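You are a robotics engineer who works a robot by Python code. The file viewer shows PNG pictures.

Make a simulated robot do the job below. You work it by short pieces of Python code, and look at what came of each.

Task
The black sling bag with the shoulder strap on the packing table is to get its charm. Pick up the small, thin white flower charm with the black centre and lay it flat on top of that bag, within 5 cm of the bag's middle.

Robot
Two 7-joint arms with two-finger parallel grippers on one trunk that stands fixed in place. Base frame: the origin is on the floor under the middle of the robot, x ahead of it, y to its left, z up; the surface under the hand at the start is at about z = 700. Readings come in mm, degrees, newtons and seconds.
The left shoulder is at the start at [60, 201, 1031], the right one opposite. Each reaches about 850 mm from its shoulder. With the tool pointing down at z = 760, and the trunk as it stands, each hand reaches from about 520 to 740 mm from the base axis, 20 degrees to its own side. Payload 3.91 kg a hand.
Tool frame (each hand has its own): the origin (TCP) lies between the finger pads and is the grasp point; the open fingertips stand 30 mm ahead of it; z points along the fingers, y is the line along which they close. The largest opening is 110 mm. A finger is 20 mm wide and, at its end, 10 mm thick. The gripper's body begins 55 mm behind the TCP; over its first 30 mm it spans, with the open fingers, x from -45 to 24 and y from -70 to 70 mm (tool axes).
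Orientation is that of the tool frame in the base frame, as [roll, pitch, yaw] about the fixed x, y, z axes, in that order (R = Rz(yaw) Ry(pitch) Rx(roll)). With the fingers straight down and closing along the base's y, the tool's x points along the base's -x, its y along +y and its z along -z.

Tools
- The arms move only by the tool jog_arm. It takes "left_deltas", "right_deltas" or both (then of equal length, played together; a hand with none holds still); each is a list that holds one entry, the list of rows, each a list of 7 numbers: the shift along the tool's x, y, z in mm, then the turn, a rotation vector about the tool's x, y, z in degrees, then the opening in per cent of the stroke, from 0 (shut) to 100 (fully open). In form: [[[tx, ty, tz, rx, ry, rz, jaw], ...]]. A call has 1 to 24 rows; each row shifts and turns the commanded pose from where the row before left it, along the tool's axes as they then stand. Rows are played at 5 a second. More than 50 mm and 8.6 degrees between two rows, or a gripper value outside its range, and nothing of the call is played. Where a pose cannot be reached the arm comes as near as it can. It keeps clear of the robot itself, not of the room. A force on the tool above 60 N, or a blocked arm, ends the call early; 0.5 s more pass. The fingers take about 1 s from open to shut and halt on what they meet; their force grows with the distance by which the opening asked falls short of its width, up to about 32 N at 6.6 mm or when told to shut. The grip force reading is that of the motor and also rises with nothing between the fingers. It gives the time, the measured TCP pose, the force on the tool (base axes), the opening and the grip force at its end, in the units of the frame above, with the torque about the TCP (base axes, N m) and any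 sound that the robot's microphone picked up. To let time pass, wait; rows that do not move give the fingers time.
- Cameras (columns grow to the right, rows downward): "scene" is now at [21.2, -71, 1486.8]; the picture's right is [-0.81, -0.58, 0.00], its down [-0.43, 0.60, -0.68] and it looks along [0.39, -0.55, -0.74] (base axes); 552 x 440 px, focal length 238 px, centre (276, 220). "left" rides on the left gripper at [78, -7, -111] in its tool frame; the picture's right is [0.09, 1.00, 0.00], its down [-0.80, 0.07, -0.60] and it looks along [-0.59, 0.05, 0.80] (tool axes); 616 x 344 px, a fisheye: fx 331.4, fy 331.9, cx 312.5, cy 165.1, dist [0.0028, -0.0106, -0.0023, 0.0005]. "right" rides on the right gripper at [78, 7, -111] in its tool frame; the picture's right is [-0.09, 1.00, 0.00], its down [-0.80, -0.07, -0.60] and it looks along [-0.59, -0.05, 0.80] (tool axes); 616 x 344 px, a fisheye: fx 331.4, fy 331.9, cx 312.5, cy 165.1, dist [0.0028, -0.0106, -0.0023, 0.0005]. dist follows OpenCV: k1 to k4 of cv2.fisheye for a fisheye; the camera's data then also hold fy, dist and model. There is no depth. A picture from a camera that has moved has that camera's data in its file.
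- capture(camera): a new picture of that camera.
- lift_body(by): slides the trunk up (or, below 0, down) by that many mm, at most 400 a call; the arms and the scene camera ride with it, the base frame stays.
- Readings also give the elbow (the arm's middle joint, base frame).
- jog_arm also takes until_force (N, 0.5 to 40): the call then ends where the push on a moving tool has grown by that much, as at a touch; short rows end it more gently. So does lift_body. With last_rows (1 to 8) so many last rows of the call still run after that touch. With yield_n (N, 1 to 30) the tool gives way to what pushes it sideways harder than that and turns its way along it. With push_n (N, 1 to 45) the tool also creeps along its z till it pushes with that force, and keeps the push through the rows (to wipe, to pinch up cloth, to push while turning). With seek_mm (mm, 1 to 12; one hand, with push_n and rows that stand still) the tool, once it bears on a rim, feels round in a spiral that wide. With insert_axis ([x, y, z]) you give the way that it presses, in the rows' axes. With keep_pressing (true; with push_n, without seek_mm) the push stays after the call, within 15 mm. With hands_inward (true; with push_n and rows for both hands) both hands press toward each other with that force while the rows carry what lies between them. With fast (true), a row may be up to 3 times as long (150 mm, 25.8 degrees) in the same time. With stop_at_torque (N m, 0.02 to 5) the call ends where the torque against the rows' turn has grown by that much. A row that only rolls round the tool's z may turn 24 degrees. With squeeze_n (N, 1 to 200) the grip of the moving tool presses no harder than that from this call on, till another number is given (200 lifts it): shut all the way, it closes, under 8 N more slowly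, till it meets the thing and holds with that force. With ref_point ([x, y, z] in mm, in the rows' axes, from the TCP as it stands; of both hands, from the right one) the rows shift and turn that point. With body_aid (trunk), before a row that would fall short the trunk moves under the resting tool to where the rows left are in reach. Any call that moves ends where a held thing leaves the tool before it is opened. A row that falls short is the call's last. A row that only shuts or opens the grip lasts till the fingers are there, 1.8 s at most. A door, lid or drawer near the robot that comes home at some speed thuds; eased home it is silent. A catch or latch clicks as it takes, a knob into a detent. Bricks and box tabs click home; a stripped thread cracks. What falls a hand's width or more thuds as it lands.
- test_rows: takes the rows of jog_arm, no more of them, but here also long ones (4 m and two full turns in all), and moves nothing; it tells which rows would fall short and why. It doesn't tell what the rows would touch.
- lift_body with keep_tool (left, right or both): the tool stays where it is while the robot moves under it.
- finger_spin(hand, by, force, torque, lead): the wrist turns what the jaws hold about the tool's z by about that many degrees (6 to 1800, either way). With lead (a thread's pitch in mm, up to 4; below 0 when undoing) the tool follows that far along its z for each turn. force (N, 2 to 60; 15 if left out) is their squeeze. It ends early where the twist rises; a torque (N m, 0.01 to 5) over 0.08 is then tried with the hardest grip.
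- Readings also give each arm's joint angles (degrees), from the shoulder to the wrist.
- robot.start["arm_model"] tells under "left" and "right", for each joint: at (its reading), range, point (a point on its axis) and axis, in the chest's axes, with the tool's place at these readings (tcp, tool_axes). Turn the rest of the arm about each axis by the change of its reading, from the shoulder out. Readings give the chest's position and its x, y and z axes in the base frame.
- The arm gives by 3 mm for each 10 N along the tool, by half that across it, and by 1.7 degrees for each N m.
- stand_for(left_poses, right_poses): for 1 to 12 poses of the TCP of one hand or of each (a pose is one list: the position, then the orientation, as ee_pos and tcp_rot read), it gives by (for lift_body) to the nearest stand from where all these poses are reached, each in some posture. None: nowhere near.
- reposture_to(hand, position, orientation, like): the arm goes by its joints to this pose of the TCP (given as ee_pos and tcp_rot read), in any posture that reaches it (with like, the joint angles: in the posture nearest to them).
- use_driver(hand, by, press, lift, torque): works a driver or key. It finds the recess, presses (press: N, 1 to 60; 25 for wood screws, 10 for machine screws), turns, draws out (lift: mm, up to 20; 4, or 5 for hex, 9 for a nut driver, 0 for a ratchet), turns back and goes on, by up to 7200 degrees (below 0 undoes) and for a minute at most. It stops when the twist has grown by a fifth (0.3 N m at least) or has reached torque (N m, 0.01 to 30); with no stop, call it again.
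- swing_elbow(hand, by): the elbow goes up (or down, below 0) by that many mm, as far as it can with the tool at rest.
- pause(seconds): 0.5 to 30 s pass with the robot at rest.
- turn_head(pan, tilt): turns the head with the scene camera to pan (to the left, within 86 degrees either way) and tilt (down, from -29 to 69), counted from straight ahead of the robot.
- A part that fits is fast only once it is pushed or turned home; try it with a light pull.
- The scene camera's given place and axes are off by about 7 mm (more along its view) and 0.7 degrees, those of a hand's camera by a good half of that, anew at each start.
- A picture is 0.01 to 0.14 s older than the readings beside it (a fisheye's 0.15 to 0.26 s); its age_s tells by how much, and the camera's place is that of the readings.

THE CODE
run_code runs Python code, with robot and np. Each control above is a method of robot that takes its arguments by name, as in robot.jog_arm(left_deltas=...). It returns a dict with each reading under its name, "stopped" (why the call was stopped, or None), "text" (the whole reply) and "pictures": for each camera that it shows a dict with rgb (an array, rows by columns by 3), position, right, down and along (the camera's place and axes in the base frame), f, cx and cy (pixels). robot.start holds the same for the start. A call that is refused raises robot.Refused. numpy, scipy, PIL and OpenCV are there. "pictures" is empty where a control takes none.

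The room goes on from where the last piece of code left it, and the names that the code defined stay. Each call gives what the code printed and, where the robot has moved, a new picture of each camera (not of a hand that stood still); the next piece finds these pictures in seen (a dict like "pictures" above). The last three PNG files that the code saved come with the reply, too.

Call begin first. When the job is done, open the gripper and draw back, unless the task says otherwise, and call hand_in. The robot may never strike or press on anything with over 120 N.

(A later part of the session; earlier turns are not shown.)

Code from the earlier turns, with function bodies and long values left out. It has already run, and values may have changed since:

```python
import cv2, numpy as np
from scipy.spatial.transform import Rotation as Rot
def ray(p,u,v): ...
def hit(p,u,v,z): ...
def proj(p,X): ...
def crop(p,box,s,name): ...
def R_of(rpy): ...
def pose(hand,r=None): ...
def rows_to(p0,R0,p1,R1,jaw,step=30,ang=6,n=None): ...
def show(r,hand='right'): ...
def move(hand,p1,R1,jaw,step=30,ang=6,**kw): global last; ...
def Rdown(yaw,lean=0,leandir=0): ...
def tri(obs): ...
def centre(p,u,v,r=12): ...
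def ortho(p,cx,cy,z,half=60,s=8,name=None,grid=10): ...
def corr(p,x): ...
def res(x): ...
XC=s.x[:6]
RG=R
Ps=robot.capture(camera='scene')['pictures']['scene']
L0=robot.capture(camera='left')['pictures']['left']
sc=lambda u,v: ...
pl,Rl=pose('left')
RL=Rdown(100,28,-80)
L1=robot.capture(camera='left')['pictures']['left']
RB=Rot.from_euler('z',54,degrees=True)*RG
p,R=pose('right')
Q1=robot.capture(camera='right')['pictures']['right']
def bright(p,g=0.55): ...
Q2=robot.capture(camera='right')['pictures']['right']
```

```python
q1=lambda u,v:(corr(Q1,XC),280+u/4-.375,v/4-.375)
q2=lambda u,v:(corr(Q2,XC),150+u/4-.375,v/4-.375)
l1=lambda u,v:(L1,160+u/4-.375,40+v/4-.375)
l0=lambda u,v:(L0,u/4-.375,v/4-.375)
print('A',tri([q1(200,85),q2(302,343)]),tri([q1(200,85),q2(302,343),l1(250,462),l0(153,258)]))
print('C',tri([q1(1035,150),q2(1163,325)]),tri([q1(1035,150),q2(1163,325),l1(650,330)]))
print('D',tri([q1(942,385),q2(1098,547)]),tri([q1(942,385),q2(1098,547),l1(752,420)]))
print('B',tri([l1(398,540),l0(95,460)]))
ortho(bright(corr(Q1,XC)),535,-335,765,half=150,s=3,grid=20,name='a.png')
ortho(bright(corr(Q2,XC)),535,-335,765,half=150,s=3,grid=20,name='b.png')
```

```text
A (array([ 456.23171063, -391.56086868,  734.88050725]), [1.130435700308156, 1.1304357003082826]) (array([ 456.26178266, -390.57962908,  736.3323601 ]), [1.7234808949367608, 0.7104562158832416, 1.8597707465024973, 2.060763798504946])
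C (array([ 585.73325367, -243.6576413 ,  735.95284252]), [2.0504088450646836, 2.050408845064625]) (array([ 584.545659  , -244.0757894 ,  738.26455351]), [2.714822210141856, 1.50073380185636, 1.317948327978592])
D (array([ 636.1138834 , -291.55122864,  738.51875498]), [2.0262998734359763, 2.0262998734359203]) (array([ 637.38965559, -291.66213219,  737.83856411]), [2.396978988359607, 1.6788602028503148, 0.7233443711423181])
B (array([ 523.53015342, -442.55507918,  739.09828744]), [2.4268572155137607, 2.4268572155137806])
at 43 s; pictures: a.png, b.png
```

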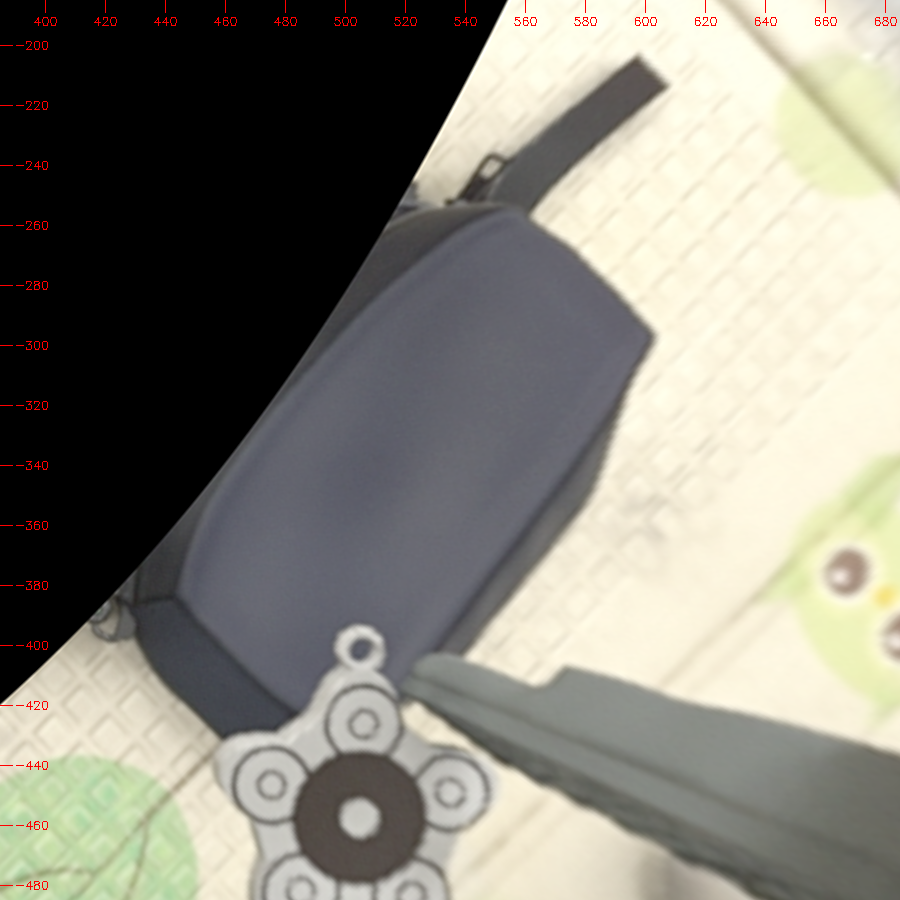

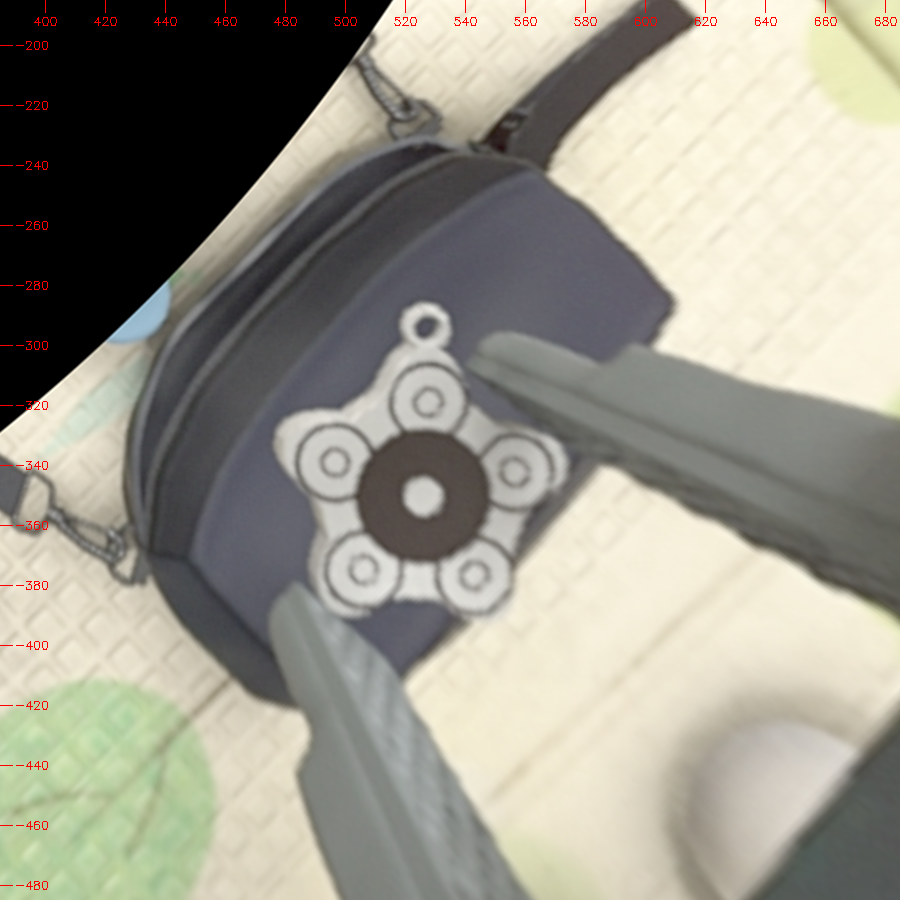

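```python
ortho(bright(corr(Q2,XC)),540,-338,735,half=150,s=3,grid=20,name='b.png')
tip=np.array([544.,-339,785])
r=move('right',tip-RB.apply([0,0,30]),RB,30,step=15,ang=4)
p,R=pose('right');print('tip',p+R.apply([0,0,30]))
L2=robot.capture(camera='left')['pictures']['left']
crop(bright(L2),(160,60,460,240),4,'a.png')
```

```text
stopped None {'ee_pos': [539.9, -334.0, 813.1], 'tcp_rot': [179.8, 12.5, 142.0], 'force': [0.4, 0.4, -0.2], 'moment': [0.0, -0.04, 0.0], 'gripper_width': 49.8, 'finger_force': 8.8, 'joint angles': [3.0, 35.6, -10.1, 90.5, -29.0, 42.0, 45.4], 'elbow': [253.9, -307.2, 1205.0]} [1.9, -0.9, 952.3]
tip [ 545.08114291 -337.91506148  783.81129822]
at 45 s; pictures: scene, right, b.png, a.png
```

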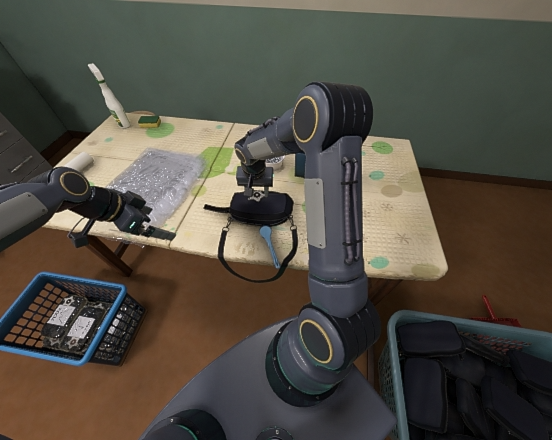

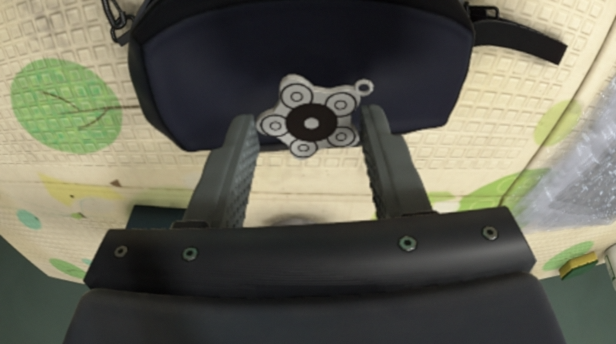

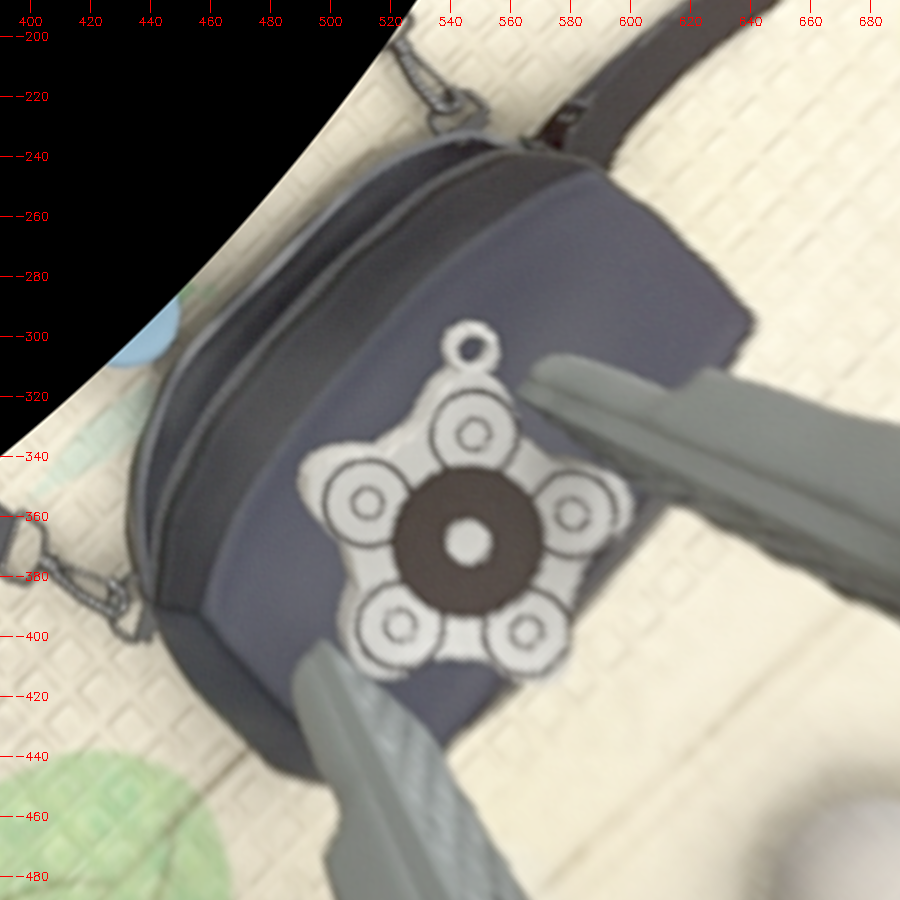

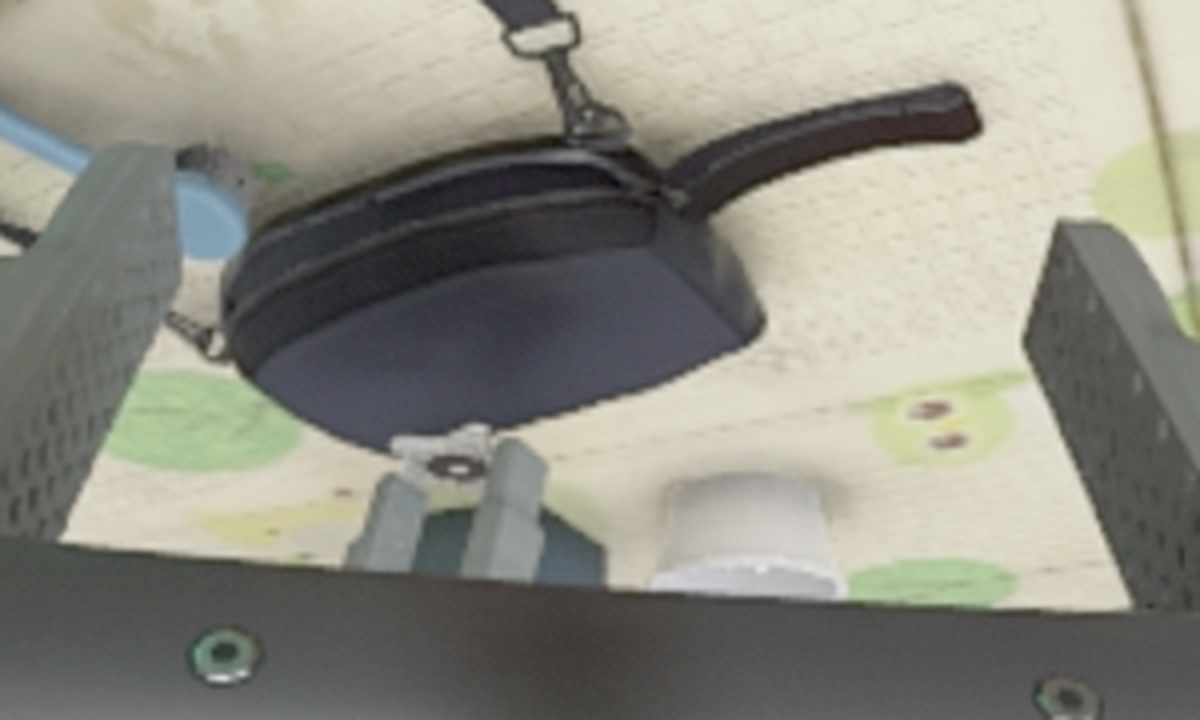

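```python
tip=np.array([543.,-337.5,738])
r=move('right',tip-RB.apply([0,0,30]),RB,30,step=2,until_force=2)
p,R=pose('right');print('tip',p+R.apply([0,0,30]))
L3=robot.capture(camera='left')['pictures']['left']
crop(bright(L3),(210,90,370,200),7,'a.png')
Q3=robot.capture(camera='right')['pictures']['right']
crop(bright(Q3),(200,50,430,210),4,'b.png')
```

```text
stopped None {'ee_pos': [539.8, -332.0, 767.9], 'tcp_rot': [-179.6, 12.6, 142.0], 'force': [-0.6, 0.2, 0.5], 'moment': [0.02, -0.01, -0.01], 'gripper_width': 49.8, 'finger_force': 8.6, 'joint angles': [4.0, 40.6, -10.8, 91.6, -31.5, 36.3, 48.6], 'elbow': [282.7, -304.6, 1190.6]} [1.9, -0.8, 952.1]
tip [ 544.82790814 -336.19401275  738.62321061]
at 50 s; pictures: scene, right, a.png, b.png
```

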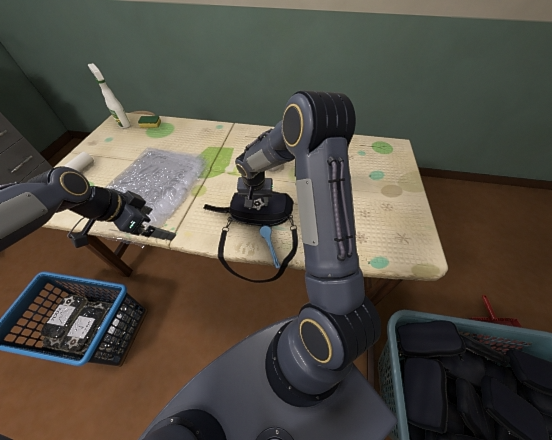

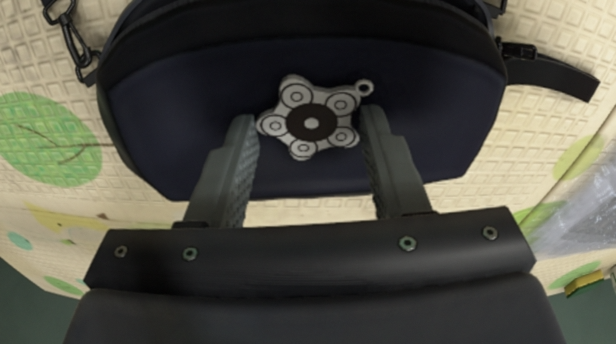

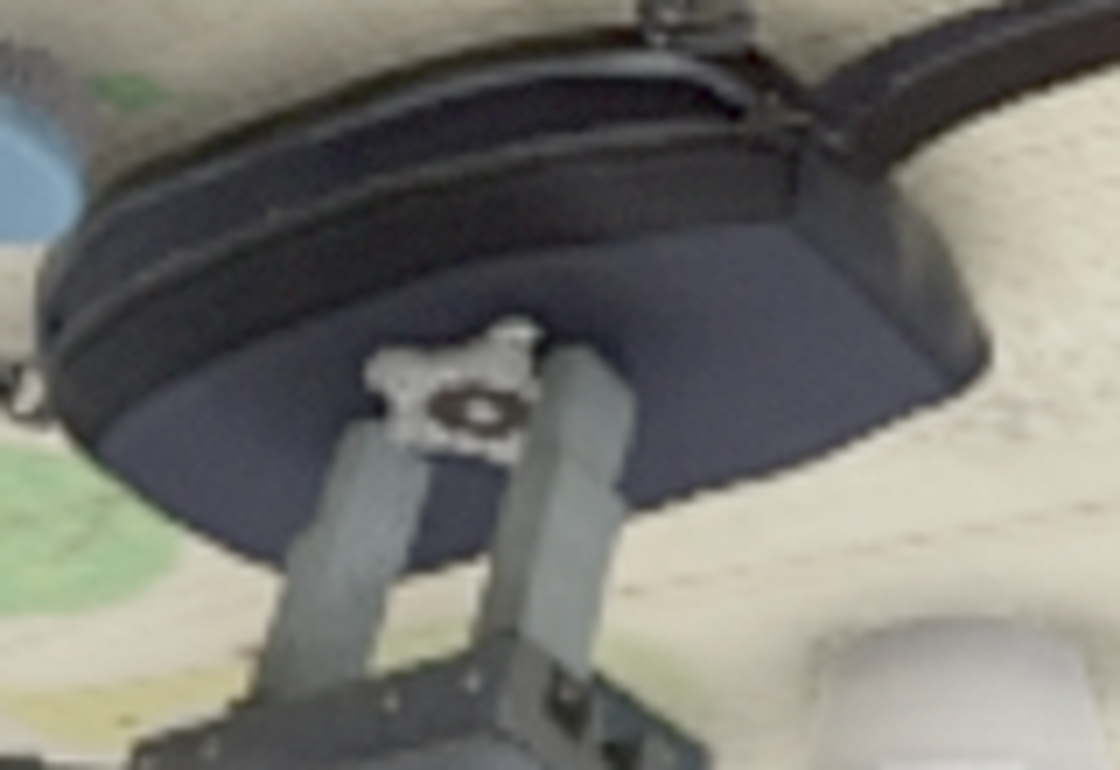

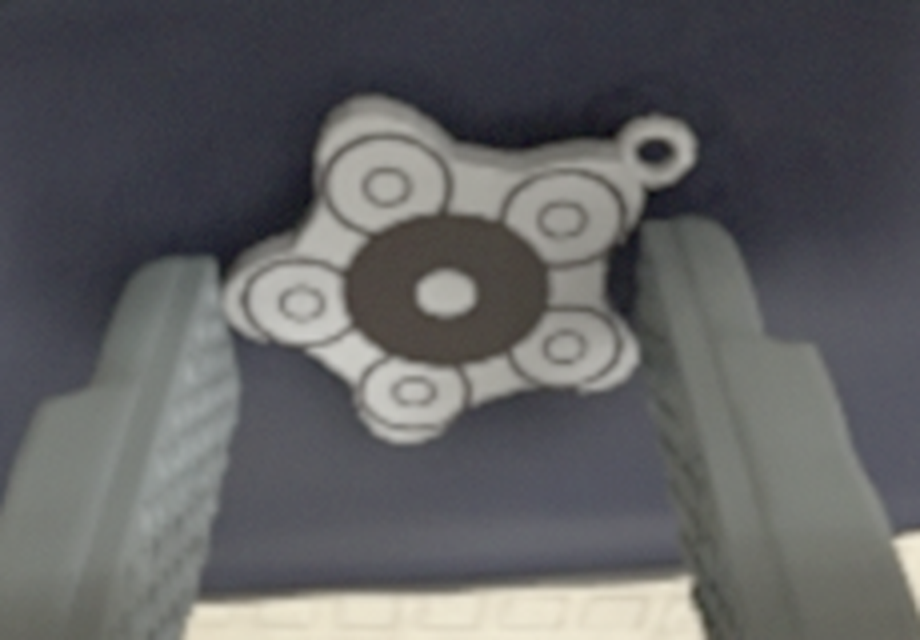

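```python
p,R=pose('right')
r=move('right',p+[0,0,-14],R,30,step=1,until_force=2)
p,R=pose('right');print('tip',p+R.apply([0,0,30]))
L3=robot.capture(camera='left')['pictures']['left']
crop(bright(L3),(210,90,370,200),7,'a.png')
Q3=robot.capture(camera='right')['pictures']['right']
crop(bright(Q3),(200,50,430,210),4,'b.png')
```

```text
stopped None {'ee_pos': [538.5, -332.5, 753.6], 'tcp_rot': [-179.6, 12.6, 142.0], 'force': [-1.5, 1.1, 0.5], 'moment': [0.03, -0.01, 0.02], 'gripper_width': 49.8, 'finger_force': 8.8, 'joint angles': [4.4, 42.3, -11.3, 91.8, -31.8, 34.3, 49.0], 'elbow': [288.8, -304.1, 1181.5]} [1.8, -0.8, 952.1]
tip [ 543.52790814 -336.69401275  724.32321061]
at 55 s; pictures: scene, right, a.png, b.png
```

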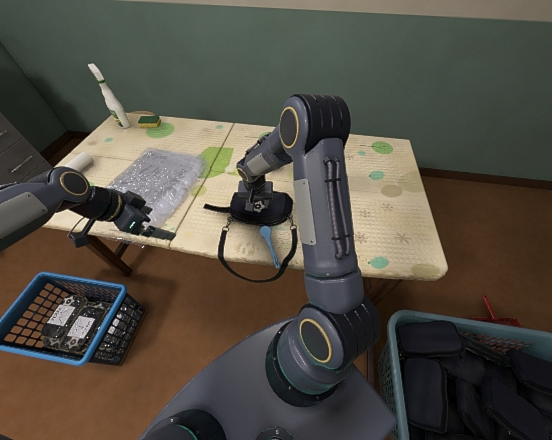

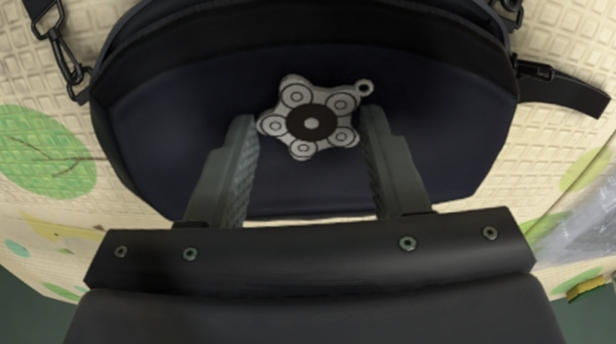

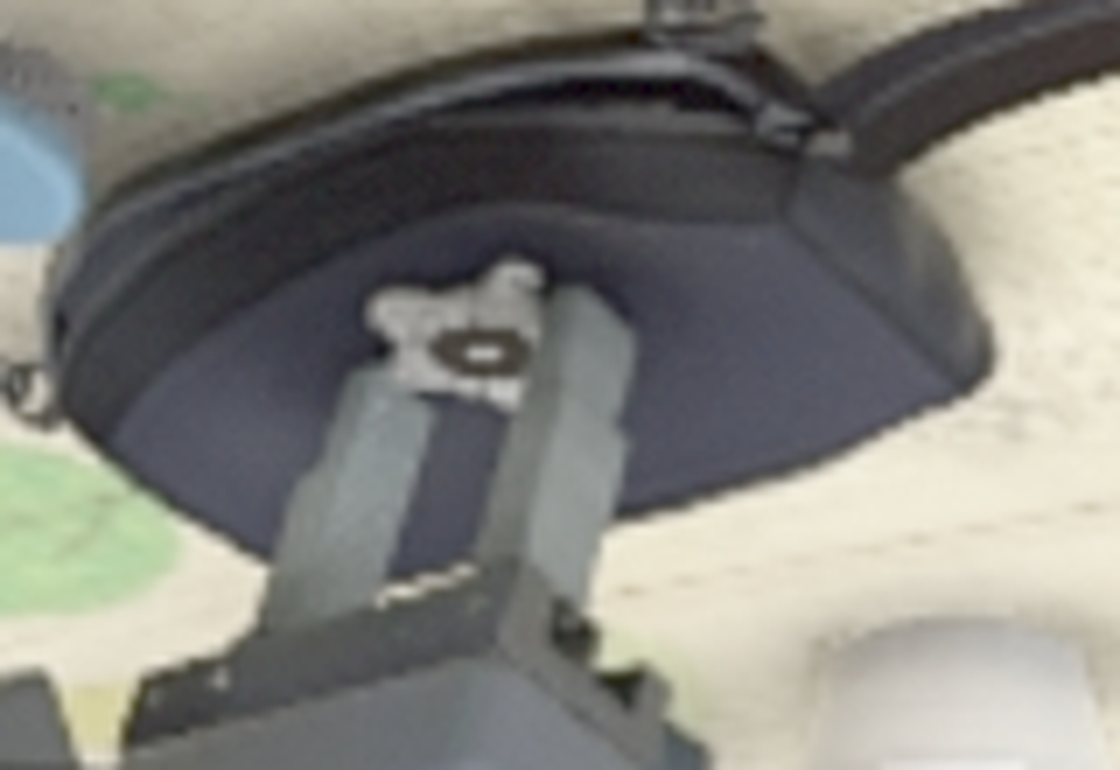

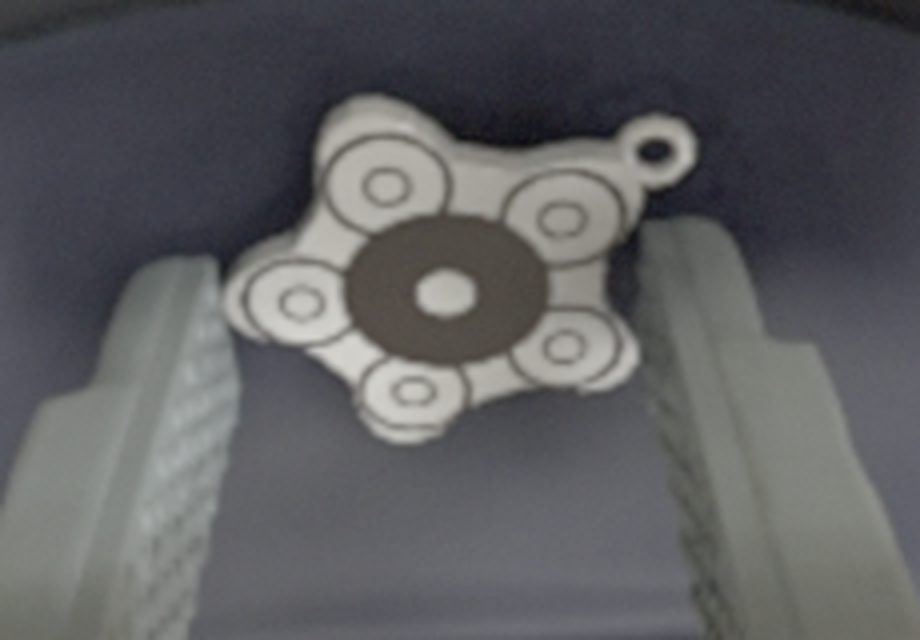

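```python
p,R=pose('right')
r=move('right',p+[0,0,15],R,30,step=2)
L4=robot.capture(camera='left')['pictures']['left']
crop(bright(L4),(210,90,370,200),6,'a.png')
last=robot.jog_arm(right_deltas=[[[0,0,0,0,0,0,j] for j in (44,48,52,56,60,60,60)]])
show(last)
L5=robot.capture(camera='left')['pictures']['left']
crop(bright(L5),(210,90,370,200),6,'b.png')
```

```text
stopped None {'ee_pos': [537.9, -333.2, 768.3], 'tcp_rot': [-179.6, 12.6, 142.0], 'force': [-0.6, -0.1, -0.6], 'moment': [-0.01, -0.03, 0.05], 'gripper_width': 49.8, 'finger_force': 9.0, 'joint angles': [4.0, 40.5, -10.9, 91.6, -31.3, 36.2, 48.3], 'elbow': [280.4, -304.6, 1187.0]} [1.8, -0.8, 952.1]
stopped None {'ee_pos': [537.2, -331.9, 768.5], 'tcp_rot': [-179.6, 12.4, 142.1], 'force': [-0.4, 0.2, 0.6], 'mean force': [-0.13, 0.21, -0.09], 'moment': [0.0, -0.04, 0.02], 'gripper_width': 65.9, 'finger_force': 0.1, 'joint angles': [4.0, 40.6, -10.8, 91.5, -31.1, 36.6, 48.2], 'elbow': [280.4, -304.6, 1187.0]} [1.9, -0.8, 952.1]
at 60 s; pictures: scene, right, a.png, b.png
```

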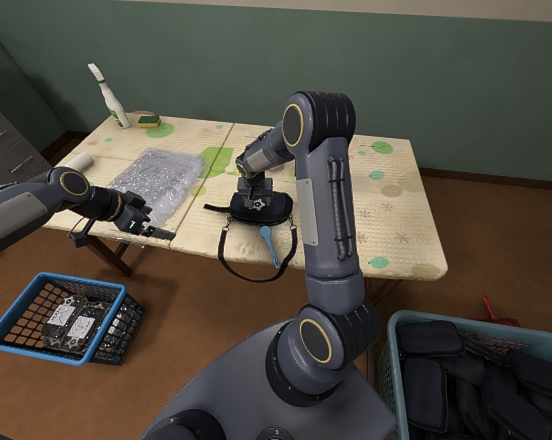

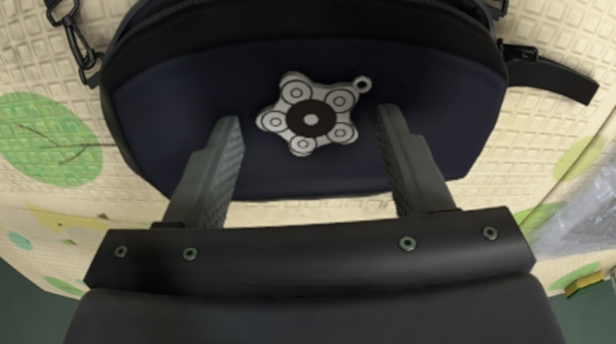

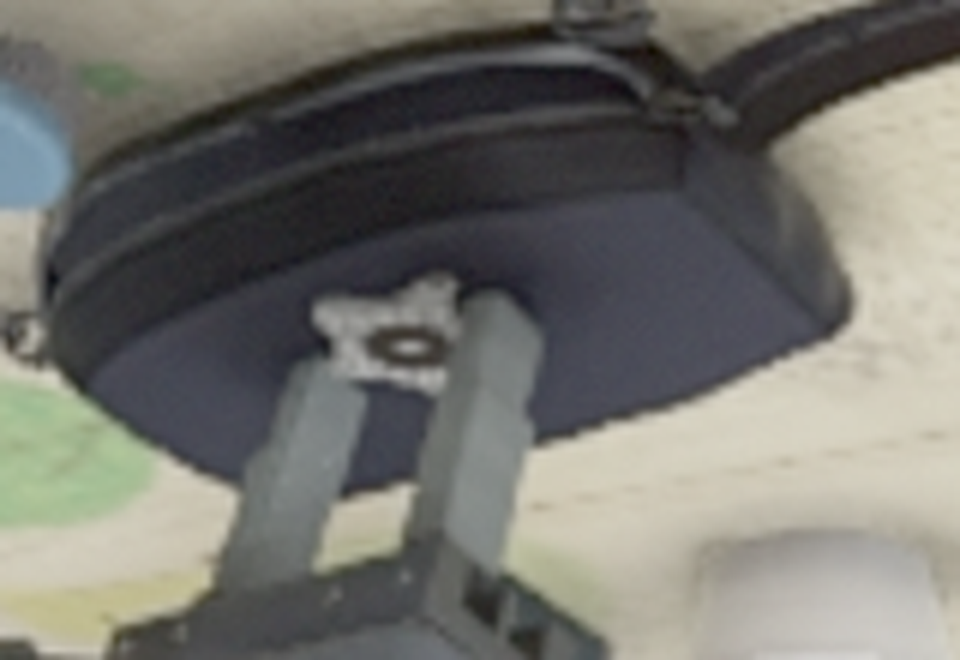

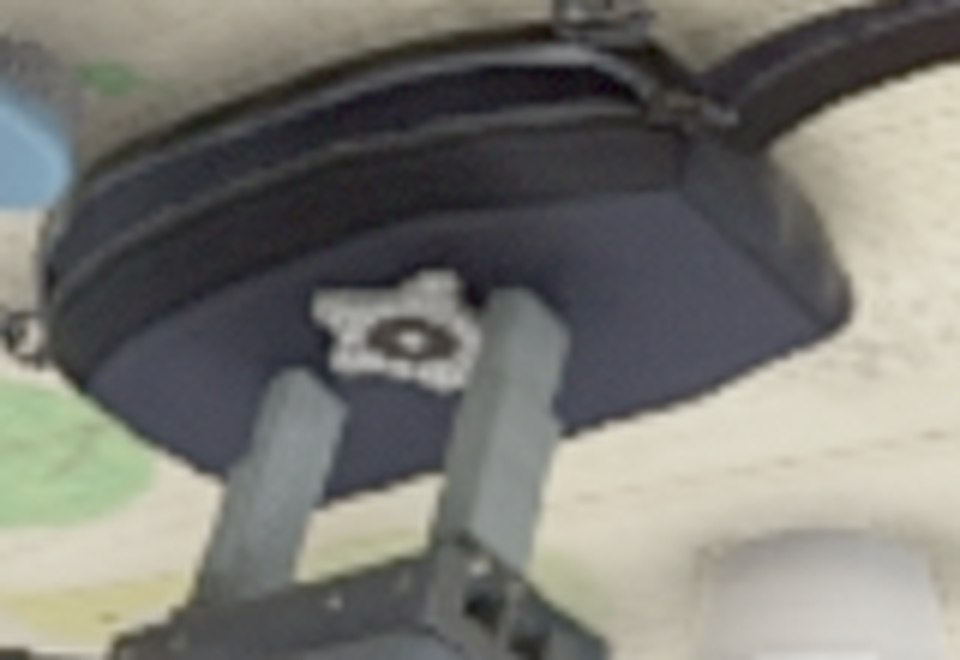

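```python
p,R=pose('right')
r=move('right',p+[0,0,40],R,60,step=8)
p,R=pose('right')
r=move('right',[440,-290,910],R,100,step=20)
last=robot.pause(seconds=4)
F1=robot.capture(camera='right')['pictures']['right']
F2=robot.capture(camera='left')['pictures']['left']
ortho(bright(corr(F1,XC)),540,-338,738,half=150,s=3,grid=20,name='a.png')
crop(bright(F2),(210,90,370,200),6,'b.png')
p,R=pose('right')
r=move('right',[380,-470,930],R,100,step=25)
last=robot.pause(seconds=2)
F3=robot.capture(camera='scene')['pictures']['scene']
crop(F3,(150,120,420,330),4,'c.png')
```

```text
stopped None {'ee_pos': [539.9, -332.6, 807.4], 'tcp_rot': [-179.5, 12.5, 142.3], 'force': [0.3, 0.6, -0.1], 'moment': [-0.03, -0.01, -0.02], 'gripper_width': 65.9, 'finger_force': 0.0, 'joint angles': [3.0, 36.2, -9.8, 90.4, -29.7, 42.2, 46.2], 'elbow': [260.6, -306.2, 1204.9]} [1.8, -0.8, 952.1]
stopped None {'ee_pos': [439.4, -291.0, 909.3], 'tcp_rot': [-179.7, 12.8, 142.3], 'force': [0.7, -0.7, 0.1], 'moment': [-0.03, 0.01, -0.01], 'gripper_width': 109.7, 'finger_force': 0.0, 'joint angles': [-8.4, 13.0, -10.1, 108.2, -32.7, 52.1, 53.8], 'elbow': [138.1, -303.9, 1265.3]} [1.4, -0.8, 952.1]
stopped None {'ee_pos': [379.7, -469.5, 931.3], 'tcp_rot': [-179.7, 12.8, 142.3], 'force': [-0.6, -0.3, -0.9], 'moment': [0.01, 0.04, 0.0], 'gripper_width': 109.7, 'finger_force': 0.1, 'joint angles': [10.9, 4.6, -20.2, 101.7, -21.2, 52.1, 15.2], 'elbow': [84.0, -322.0, 1268.5]} [1.3, -1.1, 952.1]
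at 72 s; pictures: scene, right, a.png, b.png, c.png
```

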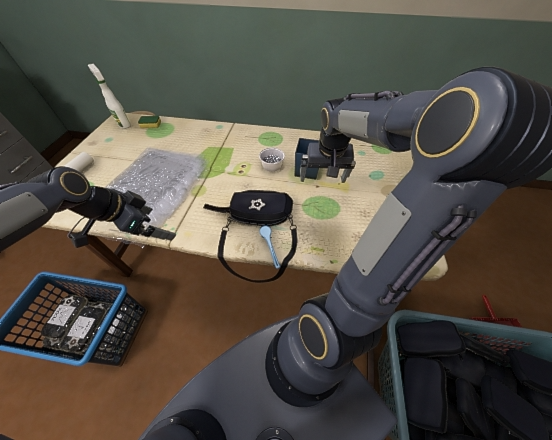

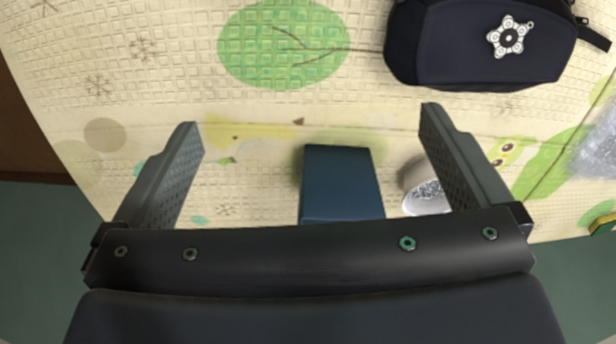

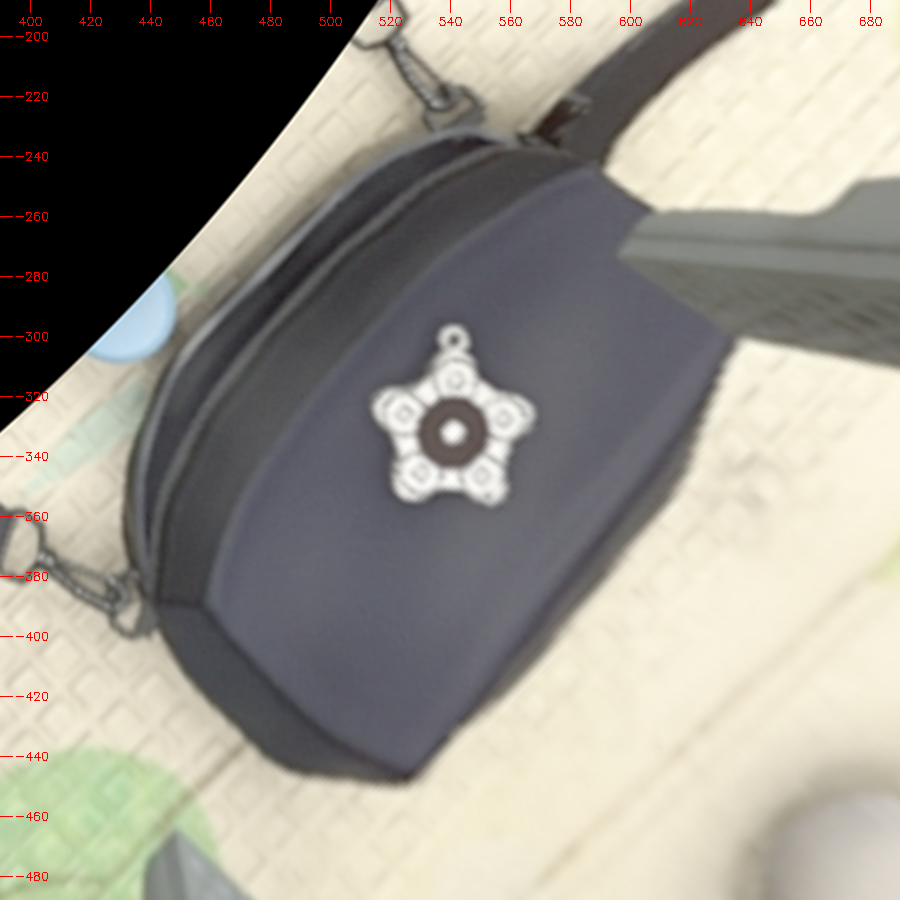

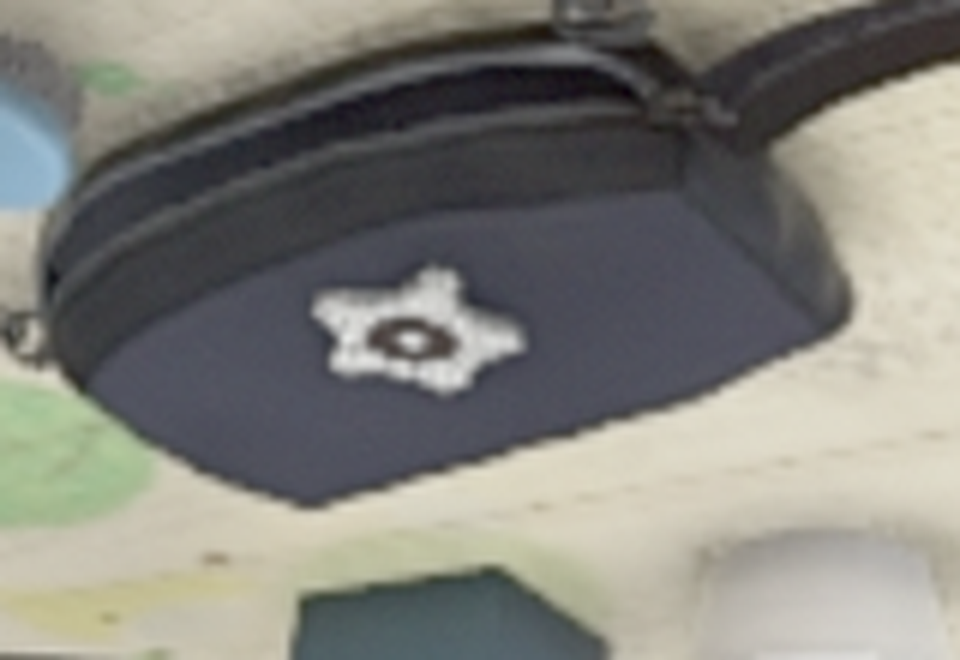

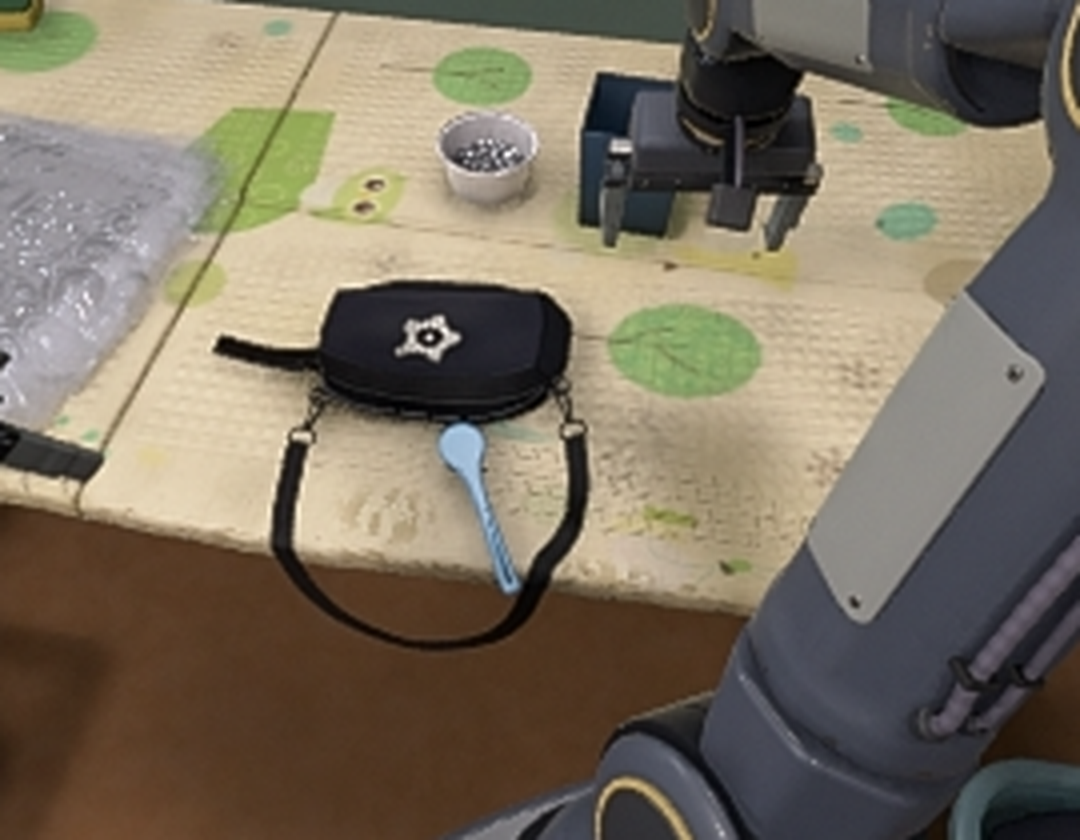

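Request:
hand_in()

```text
Handed in.
```

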